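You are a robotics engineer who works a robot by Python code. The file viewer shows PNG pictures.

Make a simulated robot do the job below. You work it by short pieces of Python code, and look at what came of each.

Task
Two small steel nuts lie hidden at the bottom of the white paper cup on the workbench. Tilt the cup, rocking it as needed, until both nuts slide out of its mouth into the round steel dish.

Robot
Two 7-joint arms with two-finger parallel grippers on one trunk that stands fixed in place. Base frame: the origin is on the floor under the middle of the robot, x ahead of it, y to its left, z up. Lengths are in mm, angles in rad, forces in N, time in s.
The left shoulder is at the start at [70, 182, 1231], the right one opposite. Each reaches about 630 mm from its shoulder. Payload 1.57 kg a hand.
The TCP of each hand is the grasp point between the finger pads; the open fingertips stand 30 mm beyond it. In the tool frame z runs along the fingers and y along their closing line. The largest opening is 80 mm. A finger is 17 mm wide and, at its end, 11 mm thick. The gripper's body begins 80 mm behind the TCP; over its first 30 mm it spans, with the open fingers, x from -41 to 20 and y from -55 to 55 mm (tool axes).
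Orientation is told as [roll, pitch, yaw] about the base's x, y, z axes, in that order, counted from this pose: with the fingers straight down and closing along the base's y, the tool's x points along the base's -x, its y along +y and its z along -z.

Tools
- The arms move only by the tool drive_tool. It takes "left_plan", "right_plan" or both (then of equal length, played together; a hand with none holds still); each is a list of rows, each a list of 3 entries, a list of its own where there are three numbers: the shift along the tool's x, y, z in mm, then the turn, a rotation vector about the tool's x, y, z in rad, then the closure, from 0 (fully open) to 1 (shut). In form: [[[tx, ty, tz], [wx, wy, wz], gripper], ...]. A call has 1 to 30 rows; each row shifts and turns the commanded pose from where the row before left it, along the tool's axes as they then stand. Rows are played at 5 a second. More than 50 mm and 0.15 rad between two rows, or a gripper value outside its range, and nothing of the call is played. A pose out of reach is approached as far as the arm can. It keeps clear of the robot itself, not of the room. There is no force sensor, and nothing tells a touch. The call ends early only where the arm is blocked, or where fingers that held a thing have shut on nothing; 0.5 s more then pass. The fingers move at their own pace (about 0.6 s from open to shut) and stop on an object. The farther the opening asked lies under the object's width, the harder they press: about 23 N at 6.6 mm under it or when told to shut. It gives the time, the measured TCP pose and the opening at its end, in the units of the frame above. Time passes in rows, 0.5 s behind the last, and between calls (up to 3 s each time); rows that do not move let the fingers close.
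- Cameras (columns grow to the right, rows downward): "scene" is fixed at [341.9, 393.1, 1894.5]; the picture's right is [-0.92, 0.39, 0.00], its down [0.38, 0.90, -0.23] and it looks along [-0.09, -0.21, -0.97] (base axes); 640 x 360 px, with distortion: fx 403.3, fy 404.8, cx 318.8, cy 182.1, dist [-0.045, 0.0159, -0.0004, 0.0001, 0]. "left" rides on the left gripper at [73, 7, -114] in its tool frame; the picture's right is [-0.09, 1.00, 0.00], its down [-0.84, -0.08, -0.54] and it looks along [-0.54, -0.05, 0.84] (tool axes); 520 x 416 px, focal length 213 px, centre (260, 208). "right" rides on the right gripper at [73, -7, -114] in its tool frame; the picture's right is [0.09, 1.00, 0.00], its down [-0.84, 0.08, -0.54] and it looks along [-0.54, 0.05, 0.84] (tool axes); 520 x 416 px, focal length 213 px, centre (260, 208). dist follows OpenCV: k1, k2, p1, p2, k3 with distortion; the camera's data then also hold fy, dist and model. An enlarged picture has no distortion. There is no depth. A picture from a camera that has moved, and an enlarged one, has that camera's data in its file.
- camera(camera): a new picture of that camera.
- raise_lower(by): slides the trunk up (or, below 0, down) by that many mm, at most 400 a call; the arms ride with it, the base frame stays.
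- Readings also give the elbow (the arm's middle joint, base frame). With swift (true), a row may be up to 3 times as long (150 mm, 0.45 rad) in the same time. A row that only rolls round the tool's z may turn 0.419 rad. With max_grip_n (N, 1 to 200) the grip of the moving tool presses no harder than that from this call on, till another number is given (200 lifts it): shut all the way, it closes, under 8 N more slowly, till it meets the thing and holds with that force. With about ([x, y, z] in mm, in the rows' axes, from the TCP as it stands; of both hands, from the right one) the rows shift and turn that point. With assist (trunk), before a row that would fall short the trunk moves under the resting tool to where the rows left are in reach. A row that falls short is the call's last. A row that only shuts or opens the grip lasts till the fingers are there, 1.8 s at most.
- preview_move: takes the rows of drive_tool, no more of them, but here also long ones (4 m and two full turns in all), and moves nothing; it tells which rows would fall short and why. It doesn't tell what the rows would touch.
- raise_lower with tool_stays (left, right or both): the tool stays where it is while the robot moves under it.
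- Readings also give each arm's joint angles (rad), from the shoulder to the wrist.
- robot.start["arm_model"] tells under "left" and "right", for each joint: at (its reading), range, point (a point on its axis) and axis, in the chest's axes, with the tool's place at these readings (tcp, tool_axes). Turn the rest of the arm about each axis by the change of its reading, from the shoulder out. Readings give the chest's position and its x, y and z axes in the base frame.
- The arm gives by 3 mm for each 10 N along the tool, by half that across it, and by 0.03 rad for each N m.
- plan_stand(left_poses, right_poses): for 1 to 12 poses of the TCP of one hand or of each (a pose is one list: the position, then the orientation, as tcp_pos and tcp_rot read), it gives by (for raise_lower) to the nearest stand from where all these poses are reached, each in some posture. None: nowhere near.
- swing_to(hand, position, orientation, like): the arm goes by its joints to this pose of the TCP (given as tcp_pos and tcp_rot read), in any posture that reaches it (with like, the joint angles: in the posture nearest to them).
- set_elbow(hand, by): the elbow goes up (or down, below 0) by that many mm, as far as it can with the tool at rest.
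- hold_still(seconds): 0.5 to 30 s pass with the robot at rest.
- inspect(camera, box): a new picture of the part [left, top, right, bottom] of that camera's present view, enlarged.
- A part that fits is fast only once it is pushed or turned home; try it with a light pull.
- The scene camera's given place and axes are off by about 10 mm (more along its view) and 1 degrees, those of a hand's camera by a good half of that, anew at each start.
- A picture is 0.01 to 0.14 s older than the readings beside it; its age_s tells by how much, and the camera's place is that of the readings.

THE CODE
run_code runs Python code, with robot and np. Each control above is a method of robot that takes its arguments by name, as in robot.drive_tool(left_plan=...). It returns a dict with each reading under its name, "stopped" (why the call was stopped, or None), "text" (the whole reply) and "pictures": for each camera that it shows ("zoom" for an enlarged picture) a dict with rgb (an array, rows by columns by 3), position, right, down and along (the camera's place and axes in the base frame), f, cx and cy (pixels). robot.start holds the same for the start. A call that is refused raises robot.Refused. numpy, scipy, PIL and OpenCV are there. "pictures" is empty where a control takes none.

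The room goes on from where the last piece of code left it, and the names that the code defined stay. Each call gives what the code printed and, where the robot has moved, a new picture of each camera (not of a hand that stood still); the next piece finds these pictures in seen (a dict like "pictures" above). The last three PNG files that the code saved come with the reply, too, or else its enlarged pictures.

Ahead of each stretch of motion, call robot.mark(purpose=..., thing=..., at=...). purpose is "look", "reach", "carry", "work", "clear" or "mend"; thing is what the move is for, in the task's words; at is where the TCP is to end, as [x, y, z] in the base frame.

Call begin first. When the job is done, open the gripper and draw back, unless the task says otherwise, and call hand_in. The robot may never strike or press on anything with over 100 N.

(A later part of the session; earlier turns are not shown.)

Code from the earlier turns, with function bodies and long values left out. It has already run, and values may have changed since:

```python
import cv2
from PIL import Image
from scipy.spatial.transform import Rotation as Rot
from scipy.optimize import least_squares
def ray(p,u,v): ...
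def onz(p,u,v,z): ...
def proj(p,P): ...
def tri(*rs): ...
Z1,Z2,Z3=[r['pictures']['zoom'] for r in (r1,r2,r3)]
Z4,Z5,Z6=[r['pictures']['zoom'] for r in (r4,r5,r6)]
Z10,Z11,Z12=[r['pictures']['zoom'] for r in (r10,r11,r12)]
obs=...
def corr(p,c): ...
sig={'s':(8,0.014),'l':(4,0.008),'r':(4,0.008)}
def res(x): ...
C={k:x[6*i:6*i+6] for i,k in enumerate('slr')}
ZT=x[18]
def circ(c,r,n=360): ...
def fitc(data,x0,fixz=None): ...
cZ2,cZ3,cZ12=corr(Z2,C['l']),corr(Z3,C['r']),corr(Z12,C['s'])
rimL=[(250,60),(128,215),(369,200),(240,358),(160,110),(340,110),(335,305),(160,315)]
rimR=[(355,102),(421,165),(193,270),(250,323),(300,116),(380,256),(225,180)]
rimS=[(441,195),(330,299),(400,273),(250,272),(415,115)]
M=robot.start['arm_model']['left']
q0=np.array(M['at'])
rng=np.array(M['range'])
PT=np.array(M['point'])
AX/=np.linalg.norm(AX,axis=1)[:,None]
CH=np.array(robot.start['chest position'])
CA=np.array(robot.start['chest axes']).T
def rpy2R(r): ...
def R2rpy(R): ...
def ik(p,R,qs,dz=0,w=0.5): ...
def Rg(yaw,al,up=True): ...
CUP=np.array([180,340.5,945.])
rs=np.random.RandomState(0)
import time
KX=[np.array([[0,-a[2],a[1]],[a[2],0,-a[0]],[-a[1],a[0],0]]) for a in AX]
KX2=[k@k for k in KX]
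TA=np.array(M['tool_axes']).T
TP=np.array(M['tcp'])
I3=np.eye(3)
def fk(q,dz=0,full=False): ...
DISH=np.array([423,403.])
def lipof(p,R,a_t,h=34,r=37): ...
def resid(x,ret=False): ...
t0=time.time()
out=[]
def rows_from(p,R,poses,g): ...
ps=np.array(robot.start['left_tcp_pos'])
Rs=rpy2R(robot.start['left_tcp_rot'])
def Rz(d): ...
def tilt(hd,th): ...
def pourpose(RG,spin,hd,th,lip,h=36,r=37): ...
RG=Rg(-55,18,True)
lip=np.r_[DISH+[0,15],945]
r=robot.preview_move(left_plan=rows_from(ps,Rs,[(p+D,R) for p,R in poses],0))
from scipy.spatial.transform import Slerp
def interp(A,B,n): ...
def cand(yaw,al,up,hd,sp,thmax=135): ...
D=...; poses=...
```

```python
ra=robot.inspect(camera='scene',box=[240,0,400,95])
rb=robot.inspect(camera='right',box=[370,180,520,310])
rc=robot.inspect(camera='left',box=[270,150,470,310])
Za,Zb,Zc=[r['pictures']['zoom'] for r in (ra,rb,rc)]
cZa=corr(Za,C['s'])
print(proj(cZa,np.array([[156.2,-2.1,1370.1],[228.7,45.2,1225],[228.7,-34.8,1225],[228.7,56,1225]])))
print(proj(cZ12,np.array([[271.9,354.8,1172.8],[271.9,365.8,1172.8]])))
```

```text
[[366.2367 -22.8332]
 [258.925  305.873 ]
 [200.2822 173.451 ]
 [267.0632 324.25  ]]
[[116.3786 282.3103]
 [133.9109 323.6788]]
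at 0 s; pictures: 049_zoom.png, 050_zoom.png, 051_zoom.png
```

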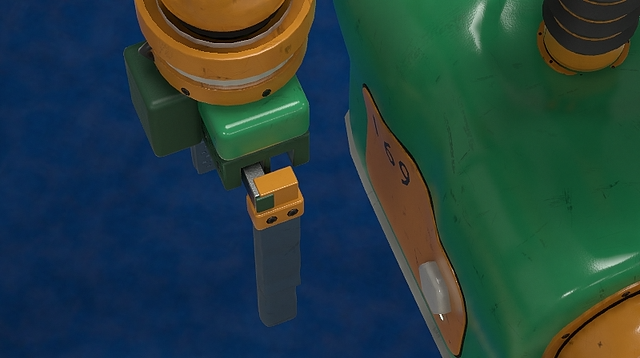

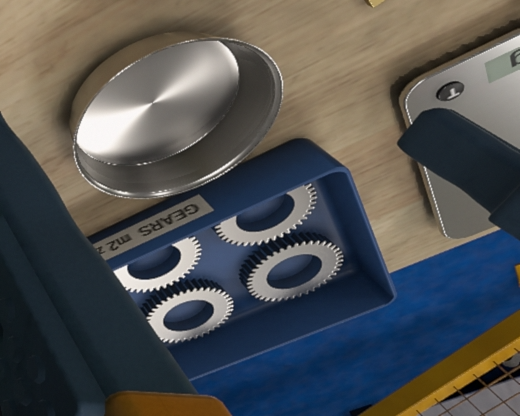

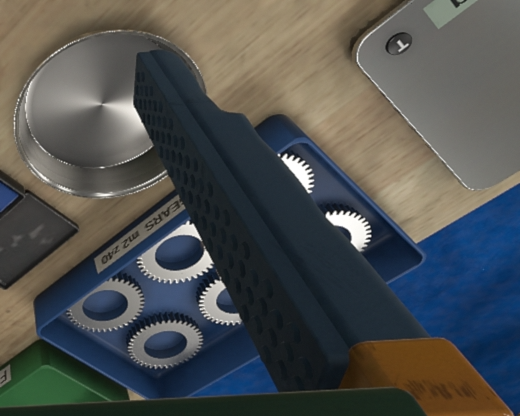

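```python
cZb,cZc=corr(Zb,C['r']),corr(Zc,C['l'])
print('bin corners',tri(ray(cZb,397,297),ray(cZc,425,260)),tri(ray(cZb,348,170),ray(cZc,285,114)))
def box(x,y,z): 
    g=np.array(np.meshgrid(np.linspace(*x,4),np.linspace(*y,5),np.linspace(*z,5))).reshape(3,-1).T; return g
a_=np.linspace(0,2*np.pi,16)
HAND=np.vstack([box((-10,10),(30,48),(-80,30)),box((-10,10),(-48,-30),(-80,30)),box((-41,20),(-58,58),(-110,-80)),box((-65,20),(-25,25),(-150,-105)),box((55,95),(-15,29),(-135,-105))]+[np.c_[45*np.cos(a_),45*np.sin(a_),np.full(16,z)] for z in (-150,-180,-210,-240)])
def clearance(p,R):
    W=HAND@R.T+p; rr=np.hypot(*(W[:,:2]-DISH).T)
    d=np.hypot(np.maximum(rr-76,0),np.maximum(W[:,2]-939,0))
    return round(W[:,2].min()-ZT),round(d.min())
def track(poses,dz,q=q0):
    Q=[q];E=0
    for p,R in poses:
        qs=Q[-1]
        def f(q):
            pp,RR=fk(q,dz); Er=RR@R.T
            return np.r_[pp-p,100*np.array([Er[2,1]-Er[1,2],Er[0,2]-Er[2,0],Er[1,0]-Er[0,1]]),2*(q-qs),1.5*np.maximum(0,rng[:,0]+.5-q),1.5*np.maximum(0,q-rng[:,1]+.5)]
        s=least_squares(f,qs,bounds=(rng[:,0],rng[:,1]),max_nfev=30); Q.append(s.x); E=max(E,np.linalg.norm(s.fun[:6]))
    return np.array(Q),E
for yaw,hd,rel in ((-75,-105,40),(-75,-85,35),(-75,-65,30),(-65,-75,35),(-65,-50,25),(-85,135,-120),(-75,120,-130)):
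    RG=Rg(yaw,35,False); hv=np.array([np.cos(np.radians(hd)),np.sin(np.radians(hd))]); lip=np.r_[DISH-20*hv,945]; sp=hd+rel-yaw
    print(yaw,hd,rel,'grasp',clearance(CUP,RG),[(th,clearance(*pourpose(RG,sp,hd,th,lip))) for th in (85,105,120,130,135)])
    K=[(ps,Rs)]+cand(yaw,35,False,hd,(sp*.7,sp,sp),130)
    PP=sum([interp(a,b,6) for a,b in zip(K[:6],K[1:7])],[])
    for D in (0,90):
        Q,E=track(PP,-D)
        t=robot.preview_move(left_plan=rows_from(ps,Rs,[(p+[0,0,D],R) for p,R in K[1:]],0))['text']
        print('  D',D,'err',round(E,1),'travel',np.abs(np.diff(Q,axis=0)).sum(0).round(1),'margin',np.minimum(Q-rng[:,0],rng[:,1]-Q).min(0).round(2),t[:120])
```

```text
bin corners (array([585.2207, 688.553 , 946.7403]), [np.float64(1.0350077701445601), np.float64(1.0350077701446838)]) (array([423.8331, 524.852 , 964.2767]), [np.float64(10.021039851437024), np.float64(10.021039851436926)])
-75 -105 40 grasp (20, 127) [(85, (25, 0)), (105, (41, 1)), (120, (51, 12)), (130, (40, 4)), (135, (32, 3))]
  D 0 err 25.7 travel [2.8 2.9 3.8 4.9 4.3 3.4 5.7] margin [1.24 0.36 0.02 0.18 0.   0.21 0.45] left hand would fall short: row 4, 5, 6, 7, 8, 9 (row 4: the arm is stretched; short by 77.0 mm and 0.157 rad; another p
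  D 90 err 25.2 travel [2.  2.6 3.1 4.8 3.2 2.6 4.8] margin [1.24 0.4  0.65 0.18 0.31 0.   0.84] left hand would fall short: row 4, 5, 8, 9 (row 4: the arm is stretched; short by 72.0 mm and 0.157 rad; another posture
-75 -85 35 grasp (20, 127) [(85, (26, 0)), (105, (42, 3)), (120, (55, 15)), (130, (44, 9)), (135, (35, 5))]
  D 0 err 7.0 travel [2.7 3.  3.7 4.9 3.5 3.  5.4] margin [1.17 0.36 0.02 0.18 0.   0.21 0.45] left hand would fall short: row 4 (row 4: the arm is stretched; short by 17.0 mm and 0.035 rad; another posture of the a
  D 90 err 7.9 travel [2.  2.6 3.3 4.7 2.8 2.3 4.5] margin [1.22 0.4  0.6  0.18 0.31 0.   0.87] left hand would fall short: row 4 (row 4: the arm is stretched; short by 20.0 mm and 0.052 rad; another posture of the a
-75 -65 30 grasp (20, 127) [(85, (28, 0)), (105, (44, 5)), (120, (57, 17)), (130, (47, 14)), (135, (38, 9))]
  D 0 err 0.4 travel [2.3 2.8 3.7 4.1 3.  2.5 5.4] margin [1.17 0.36 0.02 0.53 0.   0.21 0.45] every row is in reach
  D 90 err 0.1 travel [1.8 2.4 3.6 3.7 2.3 1.9 4.2] margin [1.24 0.4  0.47 0.65 0.31 0.   0.87] every row is in reach
-65 -75 35 grasp (20, 123) [(85, (26, 0)), (105, (42, 3)), (120, (55, 15)), (130, (44, 9)), (135, (35, 5))]
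  D 0 err 0.1 travel [3.1 2.5 3.3 3.8 2.5 2.7 4.7] margin [0.92 0.29 0.11 0.47 0.42 0.24 0.78] every row is in reach
  D 90 err 0.1 travel [2.  2.2 3.4 3.6 2.4 2.1 3.8] margin [1.24 0.33 0.53 0.7  0.37 0.05 1.08] every row is in reach
-65 -50 25 grasp (20, 123) [(85, (31, 0)), (105, (47, 7)), (120, (59, 19)), (130, (50, 19)), (135, (41, 14))]
  D 0 err 23.7 travel [3.  2.7 3.4 3.7 1.9 2.2 4.9] margin [0.92 0.29 0.11 0.18 0.42 0.24 0.78] left hand would fall short: row 6, 7 (row 6: the arm is stretched; short by 13.0 mm and 0.244 rad; another posture of th
  D 90 err 1.4 travel [2.2 2.6 3.7 3.6 1.9 1.8 4.1] margin [1.24 0.33 0.43 0.21 0.37 0.06 1.08] every row is in reach
-85 135 -120 grasp (20, 122) [(85, (-49, 0)), (105, (-77, 0)), (120, (-93, 0)), (130, (-100, 0)), (135, (-102, 0))]
  D 0 err 35.1 travel [4.9 2.6 6.  3.7 1.8 3.4 4.7] margin [0.13 0.4  0.86 0.18 0.   0.   0.32] left hand would fall short: row 4, 5, 6, 7, 8, 9, 11 (row 4: joint 3, 5 at its end (1 is at the shoulder); short by 227.
  D 90 err 125.5 travel [4.8 1.8 3.4 3.  2.4 3.2 5.1] margin [0.   0.   0.   0.68 0.   0.   0.51] left hand would fall short: row 4, 5, 6, 7, 8, 9, 11 (row 4: joint 3, 5 at its end (1 is at the shoulder); short by 83.0
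-75 120 -130 grasp (20, 127) [(85, (-73, 0)), (105, (-101, 0)), (120, (-113, 0)), (130, (-117, 0)), (135, (-118, 0))]
  D 0 err 155.4 travel [2.9 2.2 3.7 3.4 2.6 3.  5. ] margin [0.   0.   0.   0.53 0.   0.21 0.45] left hand would fall short: row 4, 5, 6, 7, 8, 9 (row 4: joint 3, 5 at its end (1 is at the shoulder); short by 200.0 mm
  D 90 err 121.8 travel [2.9 1.8 3.3 2.6 1.9 2.7 4.1] margin [0.   0.   0.   0.74 0.   0.   0.87] left hand would fall short: row 4, 5, 6, 7, 8, 9 (row 4: joint 3, 5 at its end (1 is at the shoulder); short by 96.0 mm
at 0 s; pictures: scene
```

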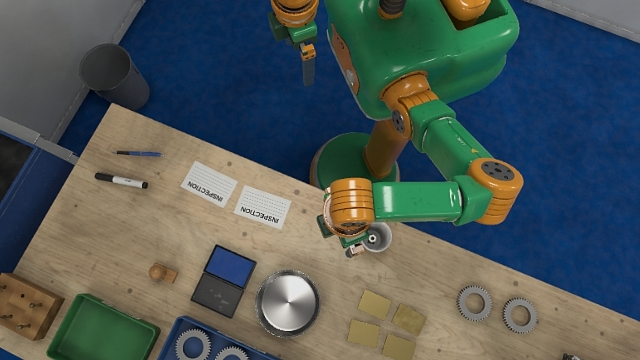

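```python
from scipy.interpolate import PchipInterpolator as PC
YAW,AL,HD,REL=-68,36,-70,32
RG=Rg(YAW,AL,False); SP=HD+REL-YAW; HV=np.array([np.cos(np.radians(HD)),np.sin(np.radians(HD))])
def ease(n,k=0.25):
    t=(np.arange(n)+.5)/n; v=np.minimum(1,np.minimum(t,1-t)/k); return np.cumsum(v)/v.sum()
def bez(P,t):
    P=[np.array(p,float) for p in P]
    while len(P)>1: P=[a+(b-a)*t for a,b in zip(P,P[1:])]
    return P[0]
pre=CUP-85*RG[:,2]
sl=Slerp([0,1],Rot.from_matrix([Rs,RG]))
appr=[(bez([ps,pre-45*RG[:,2]+[0,0,25],pre],t),sl(t).as_matrix()) for t in ease(15)]
lipz=PC([60,85,105,120,135],[985,964,954,950,954])
def pour(th): return pourpose(RG,SP,HD,th,np.r_[DISH-12*HV,lipz(th)])
def carry(t,TH=60):
    pe,_=pour(TH); u=max(0,(t-.12)/.88)
    return bez([CUP,CUP+[0,0,90],pe+[-110,-20,25],pe],t), tilt(HD,TH*u**1.5)@Rz(SP*(3*u*u-2*u**3))@RG
print([clearance(*carry(t)) for t in np.linspace(0,1,11)])
print([clearance(*pour(t)) for t in range(60,136,10)])
f=[carry(t) for t in np.linspace(0,1,7)]+[pour(t) for t in (80,100,118)]
full=appr[2::3]+f+[pour(135)]+f[::-1]+[(pre,RG),(pre+[0,0,80],RG)]
for off in ([0,0,0],[0,0,-12],[8,8,-8],[-8,8,-8],[8,-8,-8],[0,0,60]):
    print(off,robot.preview_move(left_plan=rows_from(ps,Rs,[(p+off,R) for p,R in full],0))['text'][:200])
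for D in (0,60):
    Q,E=track(full[:16],-D); print(D,E); print(Q.round(2))
rows=rows_from(ps,Rs,appr,0); print([(round(np.linalg.norm(r[0])),round(np.linalg.norm(r[1]),3)) for r in rows])
```

```text
[(20, 125), (44, 121), (62, 112), (74, 99), (81, 84), (82, 71), (80, 62), (75, 57), (67, 41), (59, 21), (51, 11)]
[(51, 11), (47, 8), (46, 7), (48, 8), (51, 11), (55, 16), (61, 22), (51, 18)]
[0, 0, 0] every row is in reach
[0, 0, -12] every row is in reach
[8, 8, -8] every row is in reach
[-8, 8, -8] every row is in reach
[8, -8, -8] every row is in reach
[0, 0, 60] every row is in reach
0 0.08224187957680432
[[ 0.09  2.16  0.28  1.77  2.24 -1.77  0.34]
 [ 0.57  2.08 -0.23  1.93  2.16 -1.67  0.1 ]
 [ 1.11  2.3  -1.13  1.94  2.21 -1.38 -0.74]
 [ 1.41  2.25 -1.61  1.59  2.29 -1.46 -1.48]
 [ 1.7   2.05 -2.04  1.12  2.41 -1.68 -2.07]
 [ 1.91  1.95 -2.32  0.91  2.47 -1.78 -2.3 ]
 [ 1.99  2.07 -2.49  1.32  2.41 -1.42 -2.17]
 [ 1.88  2.08 -2.24  1.4   2.38 -1.49 -2.03]
 [ 1.82  2.06 -2.04  1.48  2.29 -1.45 -1.82]
 [ 1.79  2.01 -1.9   1.55  2.14 -1.33 -1.58]
 [ 1.77  1.9  -1.83  1.62  1.88 -1.16 -1.28]
 [ 1.74  1.7  -1.85  1.63  1.53 -1.04 -0.95]
 [ 1.68  1.38 -1.91  1.48  1.22 -1.03 -0.67]
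 [ 1.64  1.2  -1.99  1.57  0.88 -1.27 -0.4 ]
 [ 1.56  0.94 -2.08  1.5   0.72 -1.53 -0.26]
 [ 1.43  0.68 -2.16  1.29  0.66 -1.71 -0.25]
 [ 1.28  0.44 -2.23  0.97  0.6  -1.81 -0.34]]
60 0.06614541265711361
[[ 0.09  2.16  0.28  1.77  2.24 -1.77  0.34]
 [ 0.36  2.08  0.16  1.69  2.22 -1.91  0.11]
 [ 1.09  2.26 -0.86  1.81  2.27 -1.63 -0.65]
 [ 1.37  2.26 -1.35  1.57  2.32 -1.66 -1.34]
 [ 1.55  2.11 -1.7   1.21  2.4  -1.81 -1.9 ]
 [ 1.62  2.02 -1.86  1.07  2.46 -1.87 -2.11]
 [ 1.69  2.12 -2.08  1.51  2.45 -1.48 -2.02]
 [ 1.64  2.12 -1.88  1.54  2.45 -1.57 -1.88]
 [ 1.6   2.08 -1.69  1.55  2.37 -1.55 -1.7 ]
 [ 1.57  2.01 -1.53  1.58  2.21 -1.46 -1.47]
 [ 1.54  1.89 -1.42  1.62  1.94 -1.34 -1.21]
 [ 1.53  1.7  -1.4   1.63  1.57 -1.28 -0.95]
 [ 1.52  1.41 -1.45  1.5   1.21 -1.31 -0.79]
 [ 1.51  1.26 -1.55  1.63  0.87 -1.52 -0.6 ]
 [ 1.49  1.05 -1.7   1.62  0.63 -1.75 -0.51]
 [ 1.45  0.84 -1.86  1.48  0.49 -1.91 -0.48]
 [ 1.4   0.63 -2.03  1.28  0.42 -2.01 -0.5 ]]
[(6, np.float64(0.018)), (16, np.float64(0.053)), (26, np.float64(0.088)), (34, np.float64(0.123)), (33, np.float64(0.132)), (29, np.float64(0.132)), (26, np.float64(0.132)), (23, np.float64(0.132)), (19, np.float64(0.132)), (17, np.float64(0.132)), (14, np.float64(0.132)), (11, np.float64(0.123)), (8, np.float64(0.088)), (4, np.float64(0.053)), (1, np.float64(0.018))]
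at 0 s; pictures: scene
```

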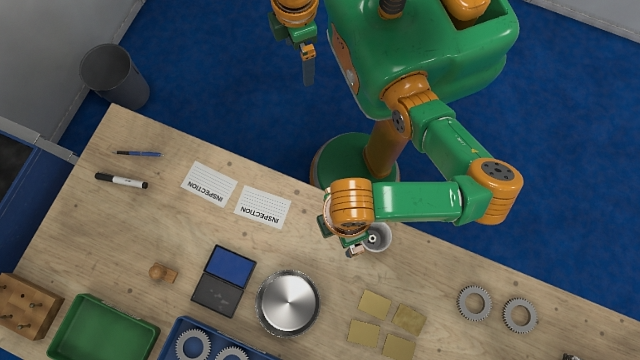

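```python
robot.mark(purpose='reach',thing='white paper cup',at=CUP.tolist())
r=robot.drive_tool(left_plan=rows_from(ps,Rs,appr,0))
print(r['text']); print(pre,R2rpy(RG))
cur=(pre,RG)
```

```text
t: 4.2
left_tcp_pos: [153.2, 403.4, 995.5]
left_tcp_rot: [0.002, -0.937, -1.19]
left_finger_gap: 80.1
left_joint angles: [1.923, 1.997, -2.251, 0.97, 2.396, -1.784, -2.248]
left_elbow: [5.9, 386.7, 1193.4]
right_tcp_pos: [227.8, 5.1, 1255.7]
right_tcp_rot: [-0.002, 0.0, 0.002]
right_finger_gap: 79.9
right_joint angles: [2.187, 0.056, -1.107, 1.513, -0.911, 2.011, -1.381]
right_elbow: [241.3, -173.1, 1365.1]
left joints allow a turn about the tool's z of: [0.873, -5.411]
trunk travel left (down, up): [-869.0, 71.0]
chest position: [0.4, 2.3, 1230.6]
chest axes: [[1.0, 0.0, -0.0008], [0.0, 1.0, -0.0024], [0.0008, 0.0024, 1.0]]
[154.2396 404.2591 994.9617] [-0.     -0.9425 -1.1868]
at 4 s; pictures: scene, left
```

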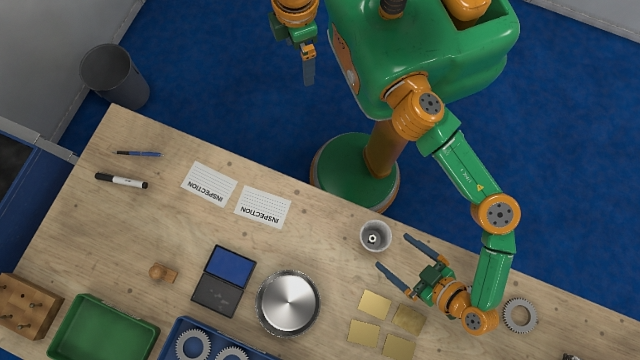

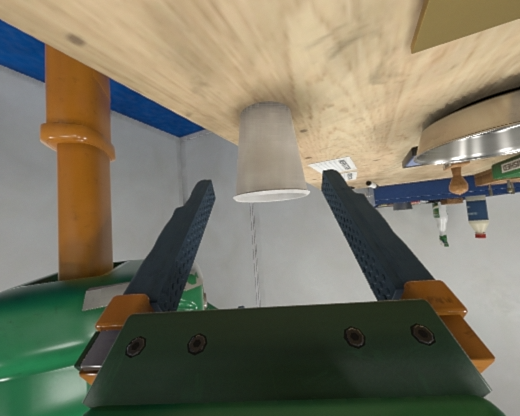

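```python
def corrL(p,Rnow):
    T=Rnow@Rs.T; return corr(p,np.r_[T@C['l'][:3],T@C['l'][3:]])
Rn=rpy2R(r['left_tcp_rot']); pn=np.array(r['left_tcp_pos'])
za=robot.inspect(camera='left',box=[190,85,350,213])['pictures']['zoom']
zb=robot.inspect(camera='left',box=[390,75,520,179])['pictures']['zoom']
zc=robot.inspect(camera='scene',box=[340,210,470,310])['pictures']['zoom']
def overlay(p,curves,name,s=2):
    im=cv2.resize(p['rgb'],None,fx=s,fy=s,interpolation=cv2.INTER_CUBIC)
    for c in curves:
        for u,v in proj(p,c): cv2.circle(im,(int(round(u*s)),int(round(v*s))),1,(255,0,0),-1)
    Image.fromarray(im).save(name)
tips=[np.array([[x,y,30] for x in np.linspace(-8,8,9)])@Rn.T+pn for y in (-40,40)]
cupc=[circ([180,340.6,978.4],37.15,60),circ([180,340.6,ZT],25,60)]
overlay(corrL(za,Rn),cupc+tips,'a.png'); overlay(corrL(zb,Rn),[circ([422.7,402.9,938.5],75.2,120),circ([422.7,402.9,ZT],64,120)],'b.png'); overlay(corr(zc,C['s']),cupc+tips,'c.png')
print(za['position'])
```

```text
[ 109.   531.9 1005.6]
at 4 s; pictures: a.png, b.png, c.png
```

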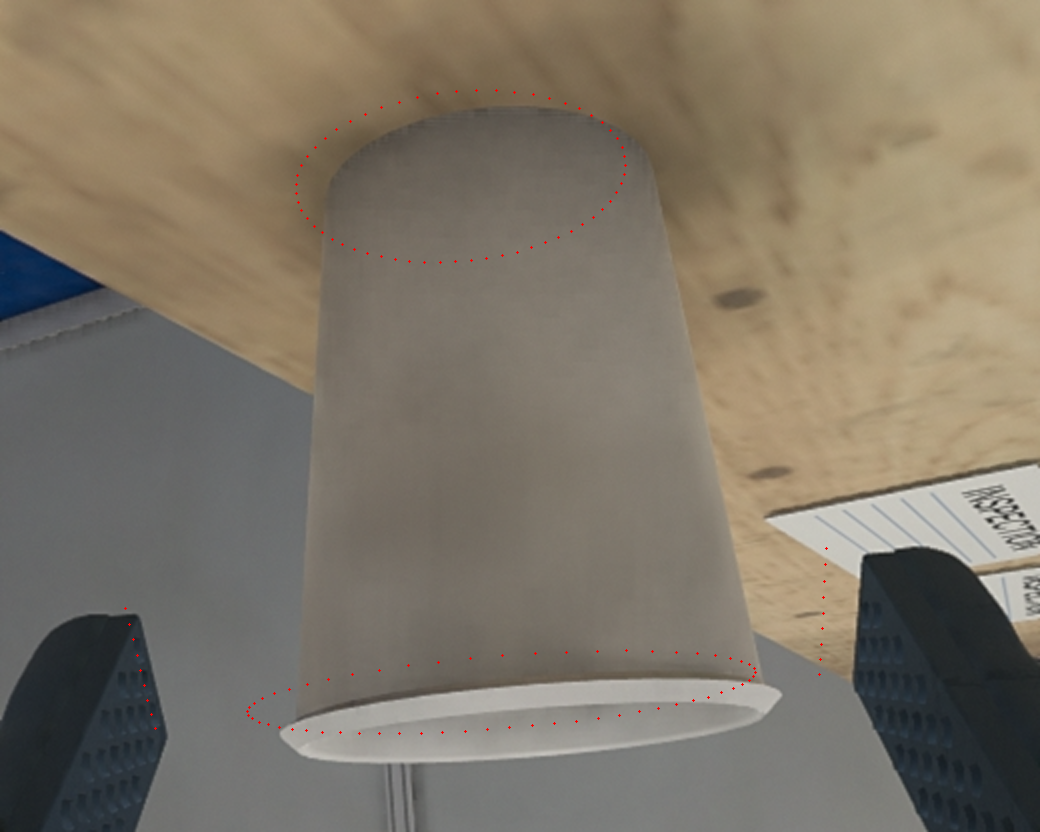

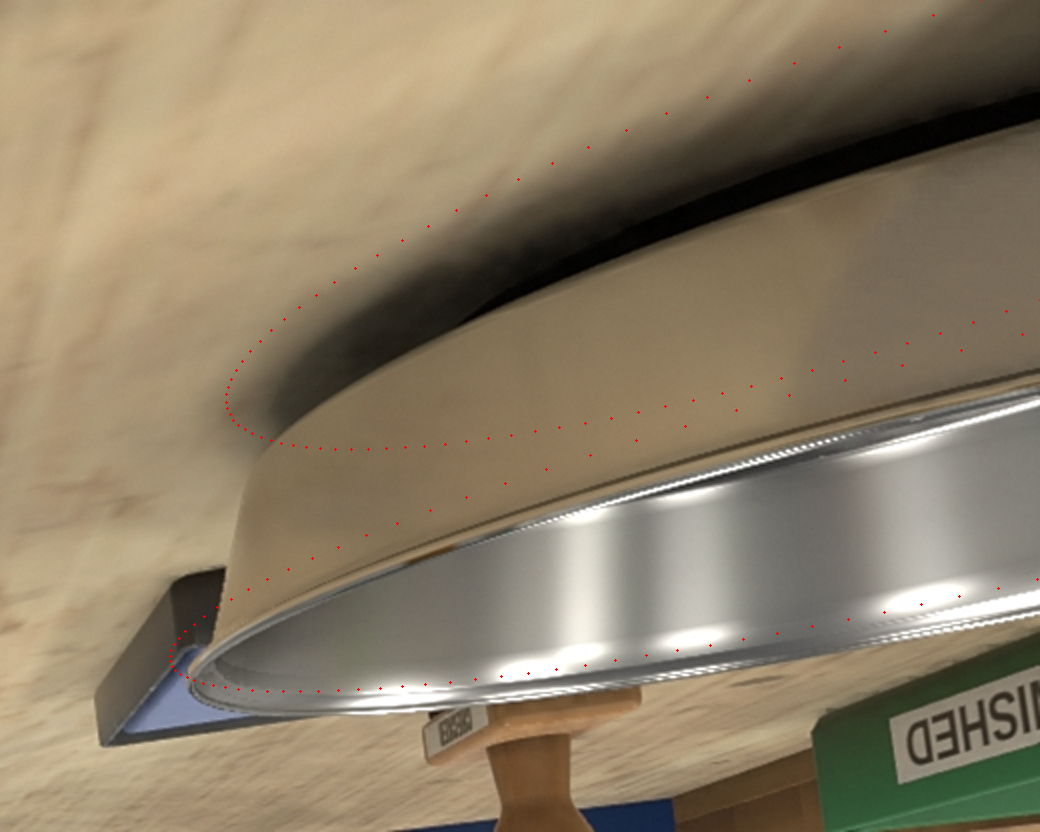

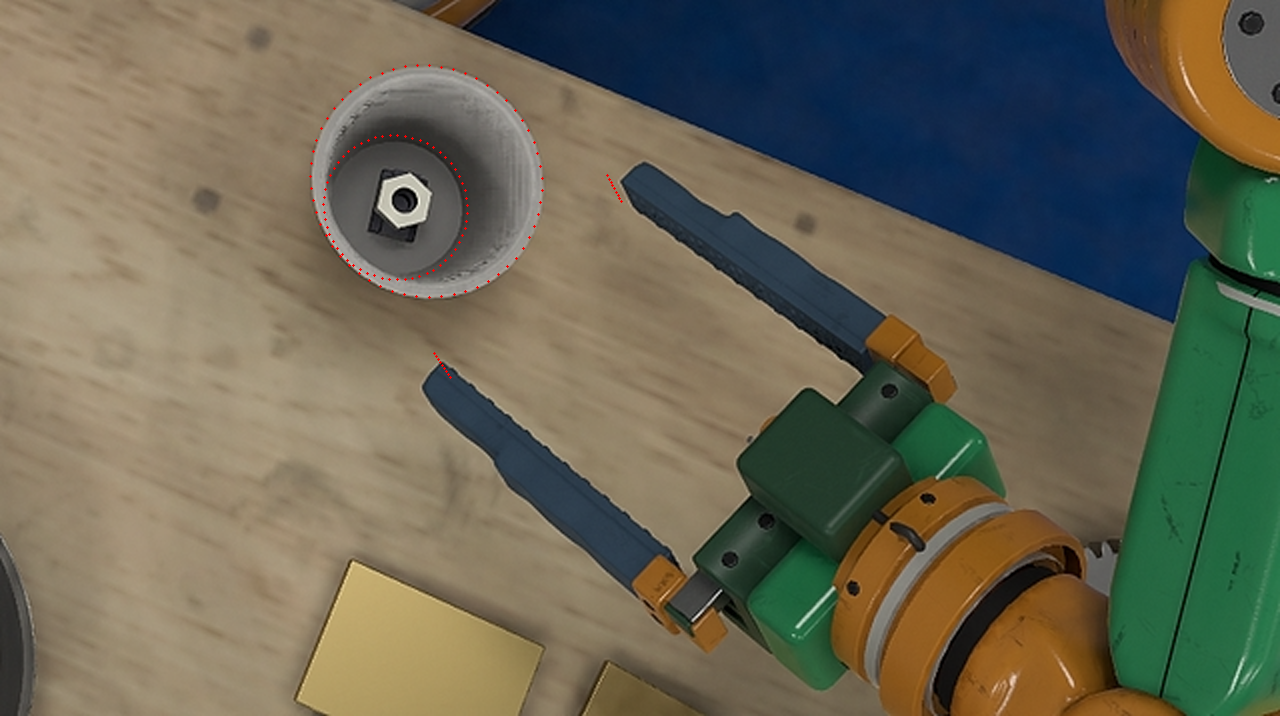

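```python
obs['knot2'][1].append(('l2',za,385,236)); obs['c1'][1].append(('l2',za,382.5,258))
obs['knot5']=('t',[('s',zc,102.7,100),('l2',za,369.5,149)])
names=list(obs)
P0=np.array([onz(corr(obs[n][1][0][1],C['s']),*obs[n][1][0][2:],900) for n in names])
h=lambda L:[(u/2,v/2) for u,v in L]
rimD=[('l',Z2,rimL),('r',Z3,rimR),('s',Z12,rimS),('s',zc,h([(311,183),(427,66),(542,183),(427,298)]))]
dishD=[('s',Z1,[(147,261),(298,261),(222,182),(222,341)]),('l',Z4,[(67,275),(250,114),(215,394),(387,220)]),('r',Z5,[(106,300),(447,200),(330,113),(210,374)])]
def res2(x):
    Cx={k:x[6*i:6*i+6] for i,k in enumerate('slr')}
    T=Rn@Rs.T; Cx['l2']=np.r_[T@Cx['l'][:3],T@Cx['l'][3:]]+x[33:39]
    H={'t':x[18],'p':x[18]+x[19],'d':x[18]+x[20]}
    cup=x[21:25]; rf=x[25]; dish=x[26:30]; g,tz,tw=x[30:33]
    out=list(x[33:36]/1.5)+list(x[36:39]/.004)+[(tz-30)/1.5,(tw-8)/1,(g-41)/2]
    for k in 'slr': out+=list(Cx[k][:3]/sig[k][0])+list(Cx[k][3:]/sig[k][1])
    for i,n in enumerate(names):
        P=np.r_[x[39+2*i:41+2*i],H[obs[n][0]]]
        for c,p,u,v in obs[n][1]: out+=list((proj(corr(p,Cx[c]),P)[0]-[u,v])/1.0)
    for DD,cc in ((rimD,cup),(dishD,dish)):
        for c,p,pts in DD:
            pc=corr(p,Cx[c])
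            for u,v in pts: out.append((np.hypot(*(onz(pc,u,v,cc[2])[:2]-cc[:2]))-cc[3])/.6)
    pa=corr(za,Cx['l2']); pb=corr(zb,Cx['l2'])
    U=proj(pa,circ(cup,cup[3]))*2; out+=[(U[:,0].min()-279)/2,(U[:,0].max()-783)/2,(U[:,1].max()-757)/5]
    U=proj(pa,circ([*cup[:2],x[18]],rf))*2; out+=[(U[:,0].min()-328)/3,(U[:,0].max()-656)/3,(U[:,1].min()-106)/2]
    U=proj(pb,circ(dish,dish[3]))*2; out+=[(U[:,0].min()-188)/3,(U[:,1].max()-715)/6]
    for (u,v),t in zip([(137,615),(167,737),(863,553),(853,688)],[(tw,-g,tz),(-tw,-g,tz),(tw,g,tz),(-tw,g,tz)]):
        out+=list((proj(pa,Rn@t+pn)[0]*2-[u,v])/5)
    return np.array(out)
x0=np.r_[C['s'],C['l'],C['r'],900,3,9,180,340,980,37,25,423,403,940,75,41,30,8,np.zeros(6),P0[:,:2].ravel()]
s=least_squares(res2,x0,x_scale='jac'); x2=s.x
print(x2[:18].reshape(3,6)); print(x2[18:39]); print(np.sqrt(np.mean(s.fun**2)),s.fun[-16:].round(1))
print(np.sqrt(np.diag(np.linalg.inv(s.jac.T@s.jac)))[18:33])
print('cup in tool',Rn.T@(np.r_[x2[21:23],x2[18]+42]-pn))
```

```text
[[-1.4351 -4.2432  2.3877 -0.0131  0.005   0.0134]
 [ 0.1899 -4.4278  0.5726  0.0006  0.0004  0.0003]
 [ 1.9695  2.6368 -2.9814  0.006   0.0075  0.0031]]
[900.7885   5.2892  11.5034 181.9063 340.0684 981.3147  36.8961  24.838  422.8944 402.742  941.5973  74.8646  41.1023  29.6054   8.3113  -0.797   -0.1979
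  -1.0259  -0.0014   0.0033  -0.0023]
0.537788057928911 [ 0.5  0.1 -1.  -0.6 -0.8 -0.2  0.3 -0.5  0.1 -0.2 -0.   0.3 -0.   0.2  0.  -0.5]
[0.9378 0.9881 1.1429 0.6214 1.3508 0.9973 0.2128 0.3442 1.3023 1.673  1.1674 0.4141 0.6237 1.3915 0.3214]
cup in tool [ 1.3369  2.9379 87.1953]
at 4 s; pictures: none, as the robot has not moved
```

```python
C={k:x2[6*i:6*i+6] for i,k in enumerate('slr')}; ZT=x2[18]
CUP=np.array([182.5,340.5,943.])
path=[(pre+(CUP-pre)*t,RG) for t in ease(7,.35)]
robot.mark(purpose='reach',thing='white paper cup',at=CUP.tolist())
r=robot.drive_tool(left_plan=rows_from(*cur,path+[path[-1]],[0]*7+[1]),max_grip_n=7)
print(r['text']); cur=path[-1]
robot.inspect(camera='scene',box=[335,205,445,290]);robot.inspect(camera='right',box=[390,50,520,154])
```

```text
t: 8.0
left_tcp_pos: [182.9, 339.0, 944.0]
left_tcp_rot: [0.003, -0.943, -1.19]
left_finger_gap: 58.6
left_joint angles: [2.025, 2.091, -2.48, 1.342, 2.37, -1.428, -2.138]
left_elbow: [-9.4, 378.8, 1170.8]
right_tcp_pos: [227.8, 4.9, 1255.7]
right_tcp_rot: [-0.002, 0.0, 0.0]
right_finger_gap: 79.9
right_joint angles: [2.189, 0.054, -1.107, 1.511, -0.911, 2.011, -1.381]
right_elbow: [244.7, -175.8, 1366.5]
left joints allow a turn about the tool's z of: [1.047, -5.411]
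trunk travel left (down, up): [-869.0, 71.0]
chest position: [0.4, 1.8, 1230.6]
chest axes: [[1.0, 0.0, -0.0008], [0.0, 1.0, -0.002], [0.0008, 0.002, 1.0]]
at 8 s; pictures: scene, left, 080_zoom.png, 081_zoom.png
```

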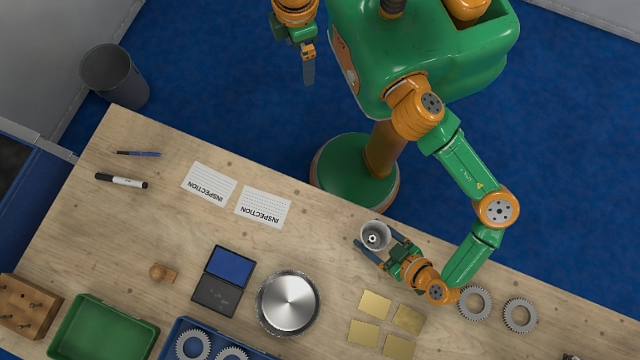

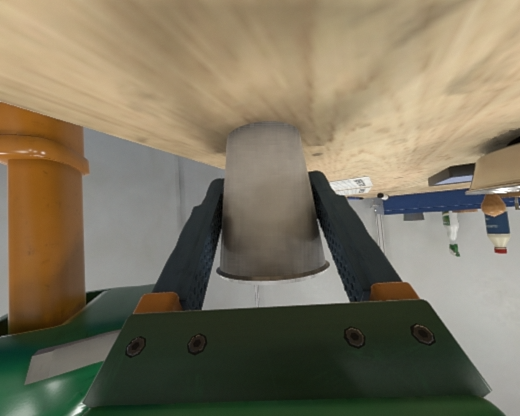

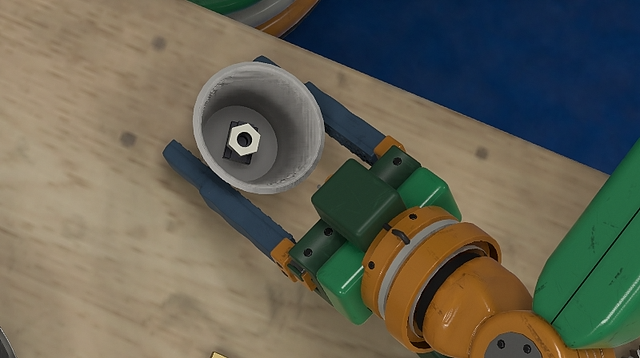

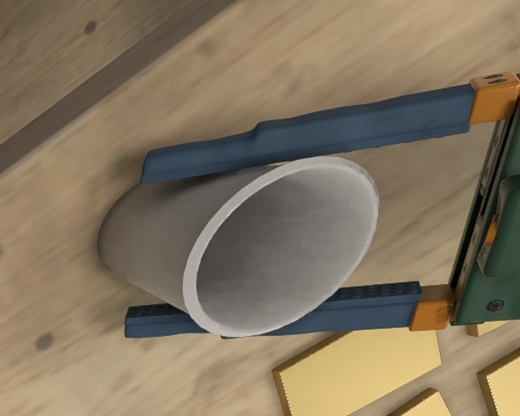

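```python
held0=seen['left']
lipz=PC([60,85,105,120,135],[992,968,957,951,955])
def pour(th): return pourpose(RG,SP,HD,th,np.r_[DISH-14*HV,lipz(th)],h=37.5,r=37)
path=[carry(t) for t in ease(17,.22)]
rows=rows_from(*cur,path,1)
print([(round(np.linalg.norm(r[0])),round(float(np.linalg.norm(r[1])),3)) for r in rows])
print([clearance(*p) for p in path])
t=robot.preview_move(left_plan=rows_from(*cur,path+[pour(a) for a in range(70,136,8)],1))['text']; print(t)
if t.startswith('every'):
    robot.mark(purpose='carry',thing='white paper cup',at=path[-1][0].tolist())
    r=robot.drive_tool(left_plan=rows); print(r['text']); cur=path[-1]; print(cur[0],R2rpy(cur[1]))
    zs=robot.inspect(camera='scene',box=[230,245,350,355])['pictures']['zoom'];zr=robot.inspect(camera='right',box=[360,160,490,264])['pictures']['zoom']
```

```text
[(3, 0.0), (8, 0.0), (12, 0.0), (16, 0.011), (17, 0.045), (18, 0.068), (20, 0.086), (21, 0.1), (23, 0.11), (24, 0.118), (25, 0.123), (26, 0.125), (26, 0.127), (24, 0.12), (17, 0.087), (10, 0.053), (3, 0.018)]
[(19, 122), (27, 122), (39, 120), (53, 114), (65, 106), (73, 96), (79, 85), (83, 76), (83, 68), (82, 64), (79, 62), (74, 54), (69, 38), (63, 26), (59, 21), (57, 18), (56, 17)]
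every row is in reach
t: 12.0
left_tcp_pos: [400.2, 462.5, 1004.8]
left_tcp_rot: [0.474, 0.026, -0.902]
left_finger_gap: 53.0
left_joint angles: [1.536, 1.414, -1.703, 1.513, 1.185, -1.096, -0.682]
left_elbow: [126.6, 392.2, 1225.7]
right_tcp_pos: [228.3, 4.4, 1255.7]
right_tcp_rot: [-0.002, 0.0, 0.002]
right_finger_gap: 79.9
right_joint angles: [2.19, 0.054, -1.105, 1.515, -0.909, 2.009, -1.377]
right_elbow: [244.7, -175.8, 1366.5]
left joints allow a turn about the tool's z of: [2.269, -3.665]
trunk travel left (down, up): [-869.0, 71.0]
chest position: [2.2, 3.3, 1231.4]
chest axes: [[1.0, 0.0, -0.002], [0.0, 1.0, -0.0023], [0.002, 0.0023, 1.0]]
[ 400.7769  464.0574 1005.2929] [ 0.477   0.0272 -0.9049]
at 12 s; pictures: scene, left, 085_zoom.png, 086_zoom.png
```

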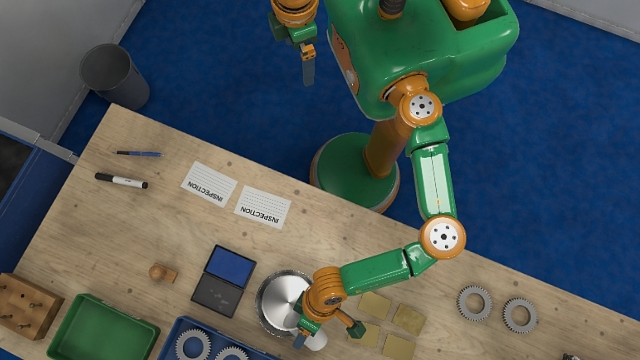

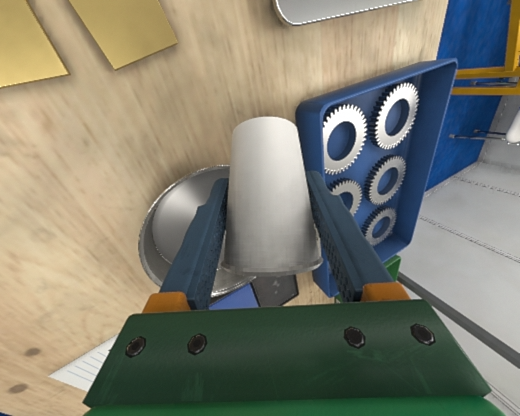

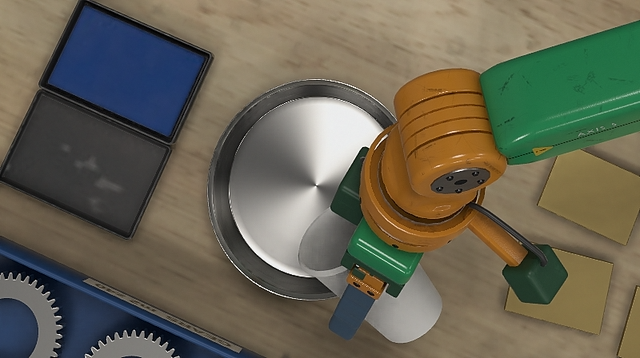

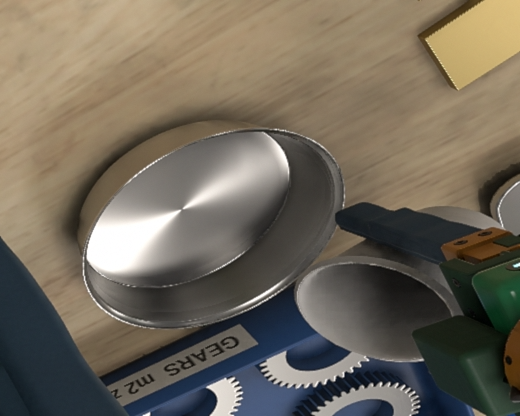

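```python
q=robot.inspect(camera='left',box=[160,105,390,295]); print(q['text'])
zl=q['pictures']['zoom']
def cupcurves(r):
    Rn=rpy2R(r['left_tcp_rot']); pn=np.array(r['left_tcp_pos']); T=Rn@RG.T
    return [c@T.T+pn for c in (circ([0,0,37.5],37,60),circ([0,0,-43],25,60))],Rn
cc,Rn2=cupcurves(r)
overlay(corrL(zl,Rn2),cc,'a.png'); overlay(corr(zr,C['r']),cc,'b.png'); overlay(corr(zs,C['s']),cc,'c.png')
```

```text
2.19 times; it has an f, cx and cy of its own
at 12 s; pictures: a.png, b.png, c.png
```

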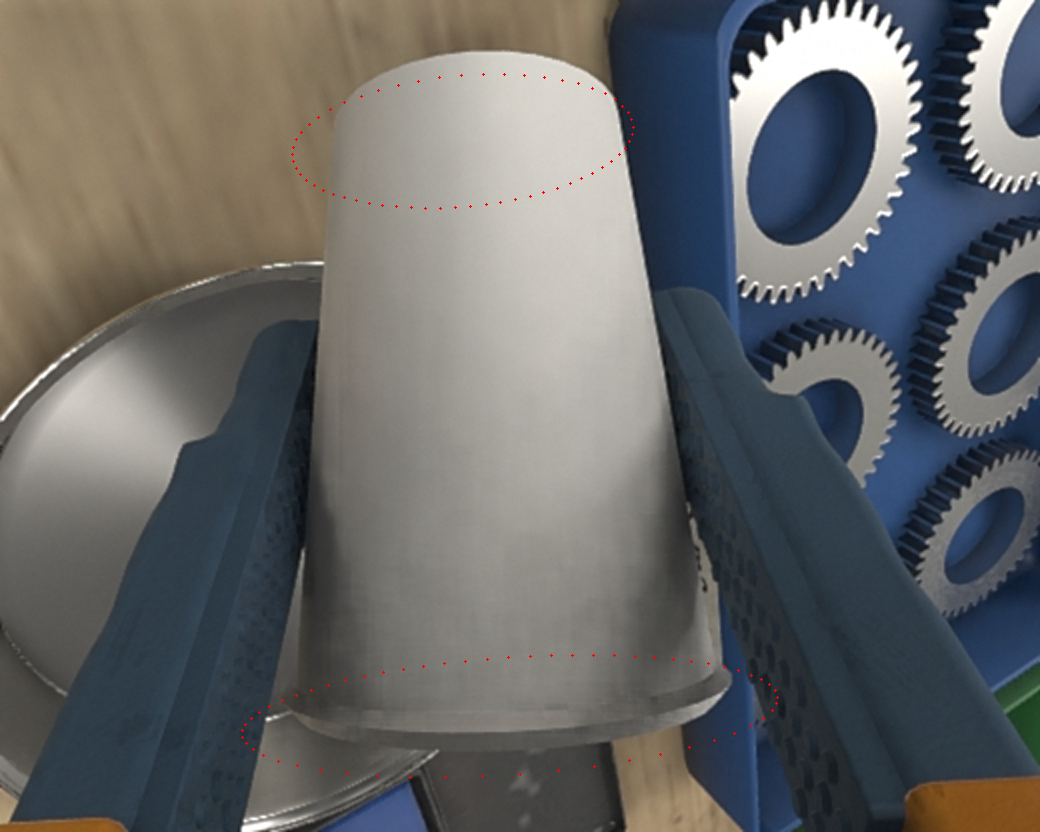

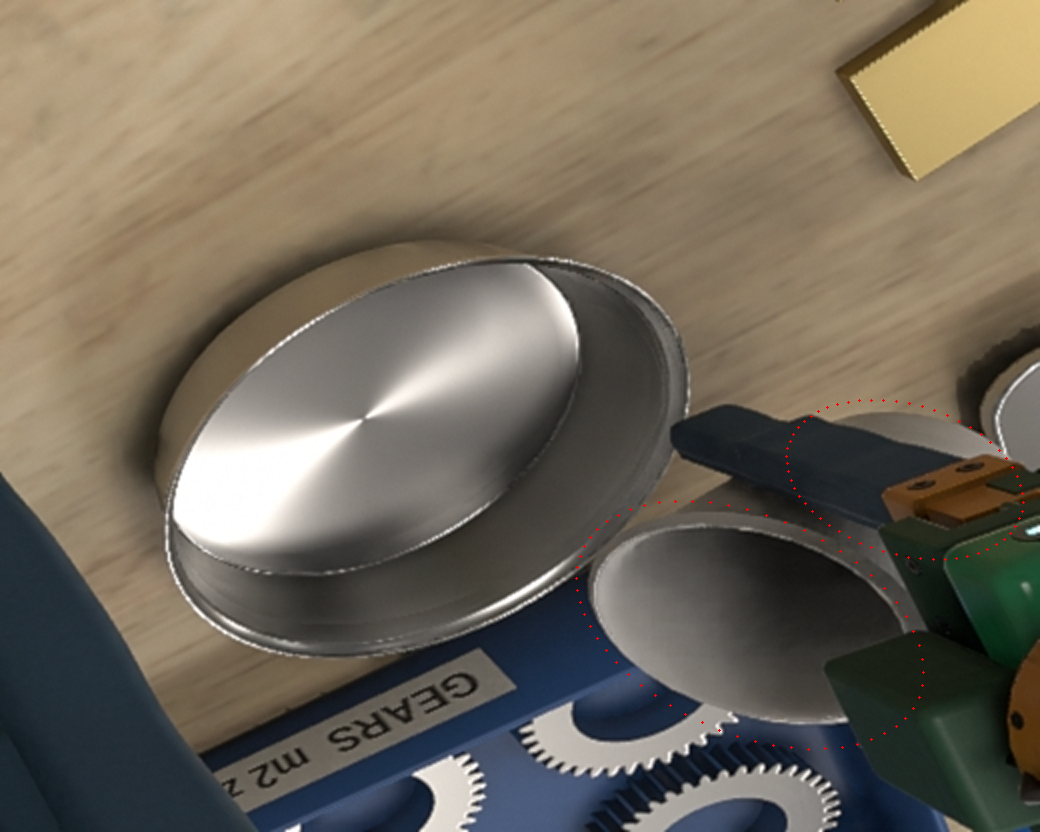

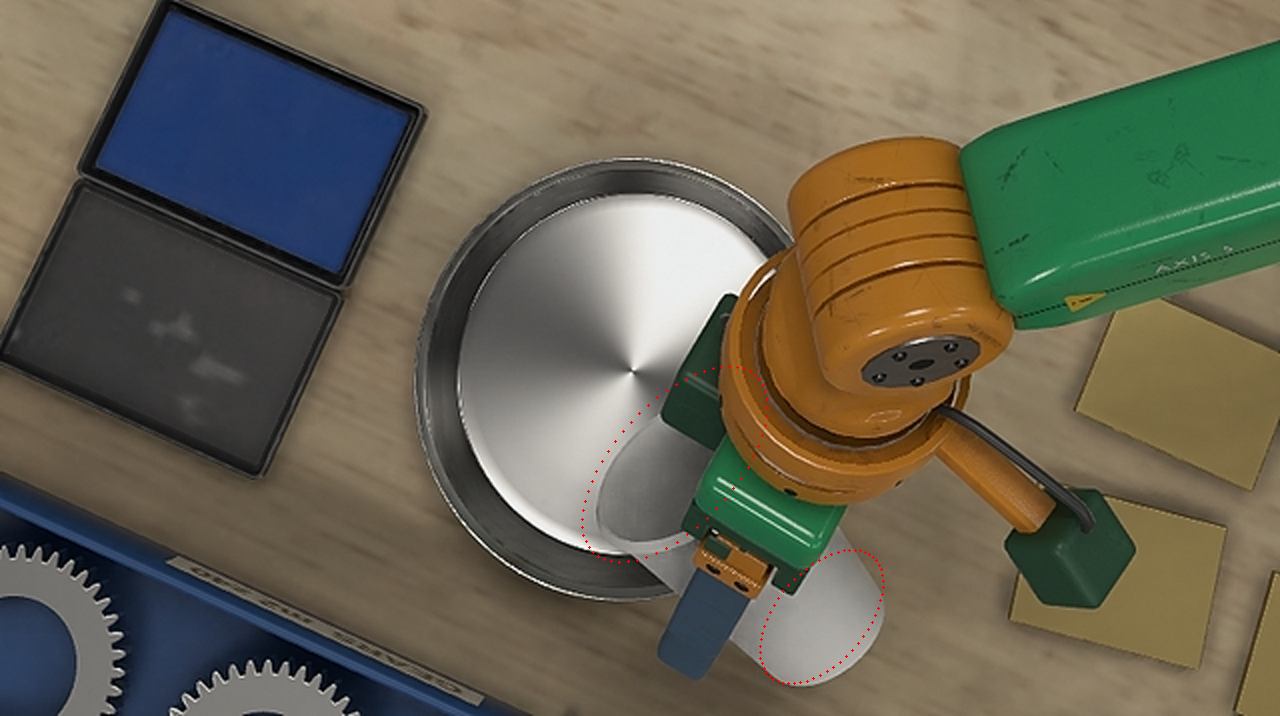

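```python
ths=[62,66,71,76,81,85,88.5,91.5,94,96.5,99,101.5,104,106.5,109,111.5,114,116,117.5,118]
path=[pour(a) for a in ths]
print([clearance(*p) for p in path])
rows=rows_from(*cur,path,1)
t=robot.preview_move(left_plan=rows)['text']; print(t)
if t.startswith('every'):
    robot.mark(purpose='work',thing='white paper cup',at=path[-1][0].tolist())
    r=robot.drive_tool(left_plan=rows,max_grip_n=5); print(r['text']); cur=path[-1]; print(cur[0],R2rpy(cur[1]))
    zs=robot.inspect(camera='scene',box=[230,245,350,355])['pictures']['zoom'];zr=robot.inspect(camera='right',box=[360,160,490,264])['pictures']['zoom']
```

```text
[(54, 16), (52, 14), (51, 12), (49, 11), (49, 11), (49, 11), (50, 11), (50, 12), (51, 13), (52, 14), (53, 14), (54, 15), (54, 16), (55, 17), (56, 18), (57, 19), (58, 20), (59, 21), (60, 22), (60, 22)]
every row is in reach
t: 16.3
left_tcp_pos: [412.1, 427.3, 1002.0]
left_tcp_rot: [0.963, 0.957, -0.641]
left_finger_gap: 52.8
left_joint angles: [1.391, 0.731, -2.051, 1.351, 0.578, -1.775, -0.276]
left_elbow: [238.8, 315.4, 1189.5]
right_tcp_pos: [228.4, 4.2, 1255.6]
right_tcp_rot: [-0.002, 0.0, 0.002]
right_finger_gap: 79.9
right_joint angles: [2.196, 0.049, -1.103, 1.504, -0.908, 2.014, -1.377]
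right_elbow: [241.3, -174.1, 1366.4]
left joints allow a turn about the tool's z of: [2.793, -4.363]
trunk travel left (down, up): [-869.0, 71.0]
chest position: [2.2, 2.2, 1229.7]
chest axes: [[1.0, 0.0, -0.0026], [0.0, 1.0, -0.0015], [0.0026, 0.0015, 1.0]]
[ 412.8283  430.9465 1001.4596] [ 0.9568  0.9613 -0.6464]
at 16 s; pictures: scene, left, 091_zoom.png, 092_zoom.png
```

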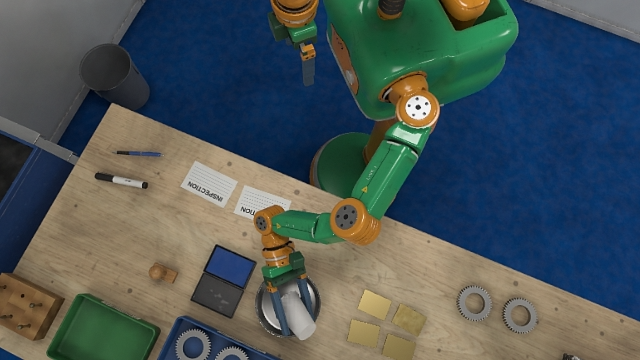

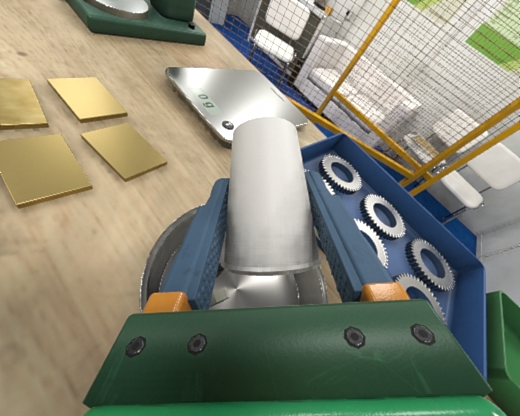

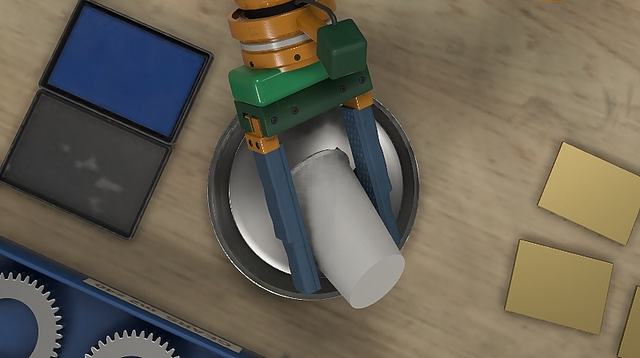

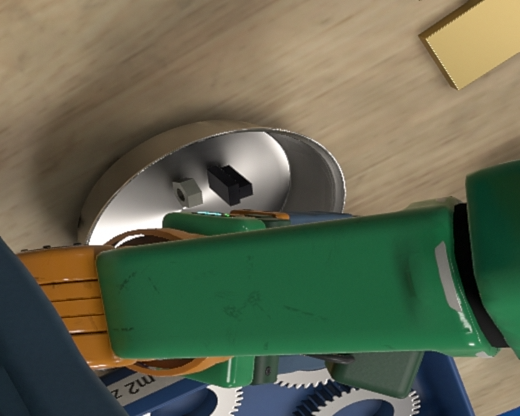

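```python
for im in (held0,seen['left']):
    col=im['rgb'][:,268].astype(int); print([(v,tuple(int(c) for c in col[v])) for v in list(range(115,125))])
PUT=CUP+[0,0,2.0]
dense=[pour(a) for a in np.linspace(118,60,60)]
for t in np.linspace(1,0,120)[1:]:
    p,R=carry(t); dense.append((p+(PUT-CUP)*(1-t),R))
P=np.array([d[0] for d in dense]); RR=Rot.from_matrix([d[1] for d in dense])
ds=np.hypot(np.linalg.norm(np.diff(P,axis=0),axis=1)/np.clip(10+(P[1:,2]-PUT[2])*.5,10,40),(RR[:-1].inv()*RR[1:]).magnitude()/.14)
S=np.r_[0,np.cumsum(ds)]; S/=S[-1]; sl=Slerp(S,RR)
path=[(np.array([np.interp(u,S,P[:,k]) for k in range(3)]),sl(min(u,1)).as_matrix()) for u in ease(27,.14)]
rows=rows_from(*cur,path,1)
print([(round(np.linalg.norm(r[0])),round(float(np.linalg.norm(r[1])),3)) for r in rows])
t=robot.preview_move(left_plan=rows)['text']; print(t)
if t.startswith('every'):
    robot.mark(purpose='carry',thing='white paper cup',at=PUT.tolist())
    r=robot.drive_tool(left_plan=rows); print(r['text']); cur=path[-1]
    robot.inspect(camera='scene',box=[240,205,420,345]);robot.inspect(camera='right',box=[390,50,520,154]);robot.inspect(camera='left',box=[160,105,390,295])
```

```text
[(115, (144, 124, 96)), (116, (140, 120, 93)), (117, (135, 115, 89)), (118, (135, 114, 89)), (119, (131, 112, 88)), (120, (127, 110, 90)), (121, (113, 101, 87)), (122, (111, 103, 94)), (123, (105, 99, 92)), (124, (110, 104, 97))]
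[(115, (255, 255, 255)), (116, (255, 255, 254)), (117, (237, 236, 230)), (118, (233, 231, 223)), (119, (234, 231, 224)), (120, (234, 231, 223)), (121, (235, 232, 224)), (122, (235, 233, 226)), (123, (234, 231, 224)), (124, (234, 230, 223))]
[(1, 0.016), (2, 0.048), (4, 0.08), (5, 0.112), (5, 0.121), (5, 0.121), (4, 0.121), (4, 0.121), (3, 0.122), (3, 0.122), (15, 0.106), (20, 0.1), (20, 0.099), (20, 0.099), (20, 0.099), (20, 0.099), (20, 0.099), (20, 0.099), (20, 0.099), (21, 0.098), (22, 0.096), (23, 0.084), (22, 0.043), (16, 0.0), (8, 0.0), (4, 0.0), (1, 0.0)]
every row is in reach
t: 22.3
left_tcp_pos: [183.1, 339.3, 945.1]
left_tcp_rot: [0.011, -0.946, -1.195]
left_finger_gap: 52.9
left_joint angles: [1.948, 2.056, -2.478, 1.353, 2.445, -1.386, -2.18]
left_elbow: [-7.0, 379.3, 1181.6]
right_tcp_pos: [228.2, 4.1, 1255.5]
right_tcp_rot: [-0.002, 0.0, 0.002]
right_finger_gap: 79.9
right_joint angles: [2.189, 0.052, -1.107, 1.51, -0.913, 2.011, -1.382]
right_elbow: [244.0, -174.3, 1368.3]
left joints allow a turn about the tool's z of: [1.047, -5.411]
trunk travel left (down, up): [-869.0, 71.0]
chest position: [2.1, 1.3, 1230.6]
chest axes: [[1.0, -0.0001, -0.0011], [0.0001, 1.0, -0.0017], [0.0011, 0.0017, 1.0]]
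at 22 s; pictures: scene, left, 096_zoom.png, 097_zoom.png, 098_zoom.png
```

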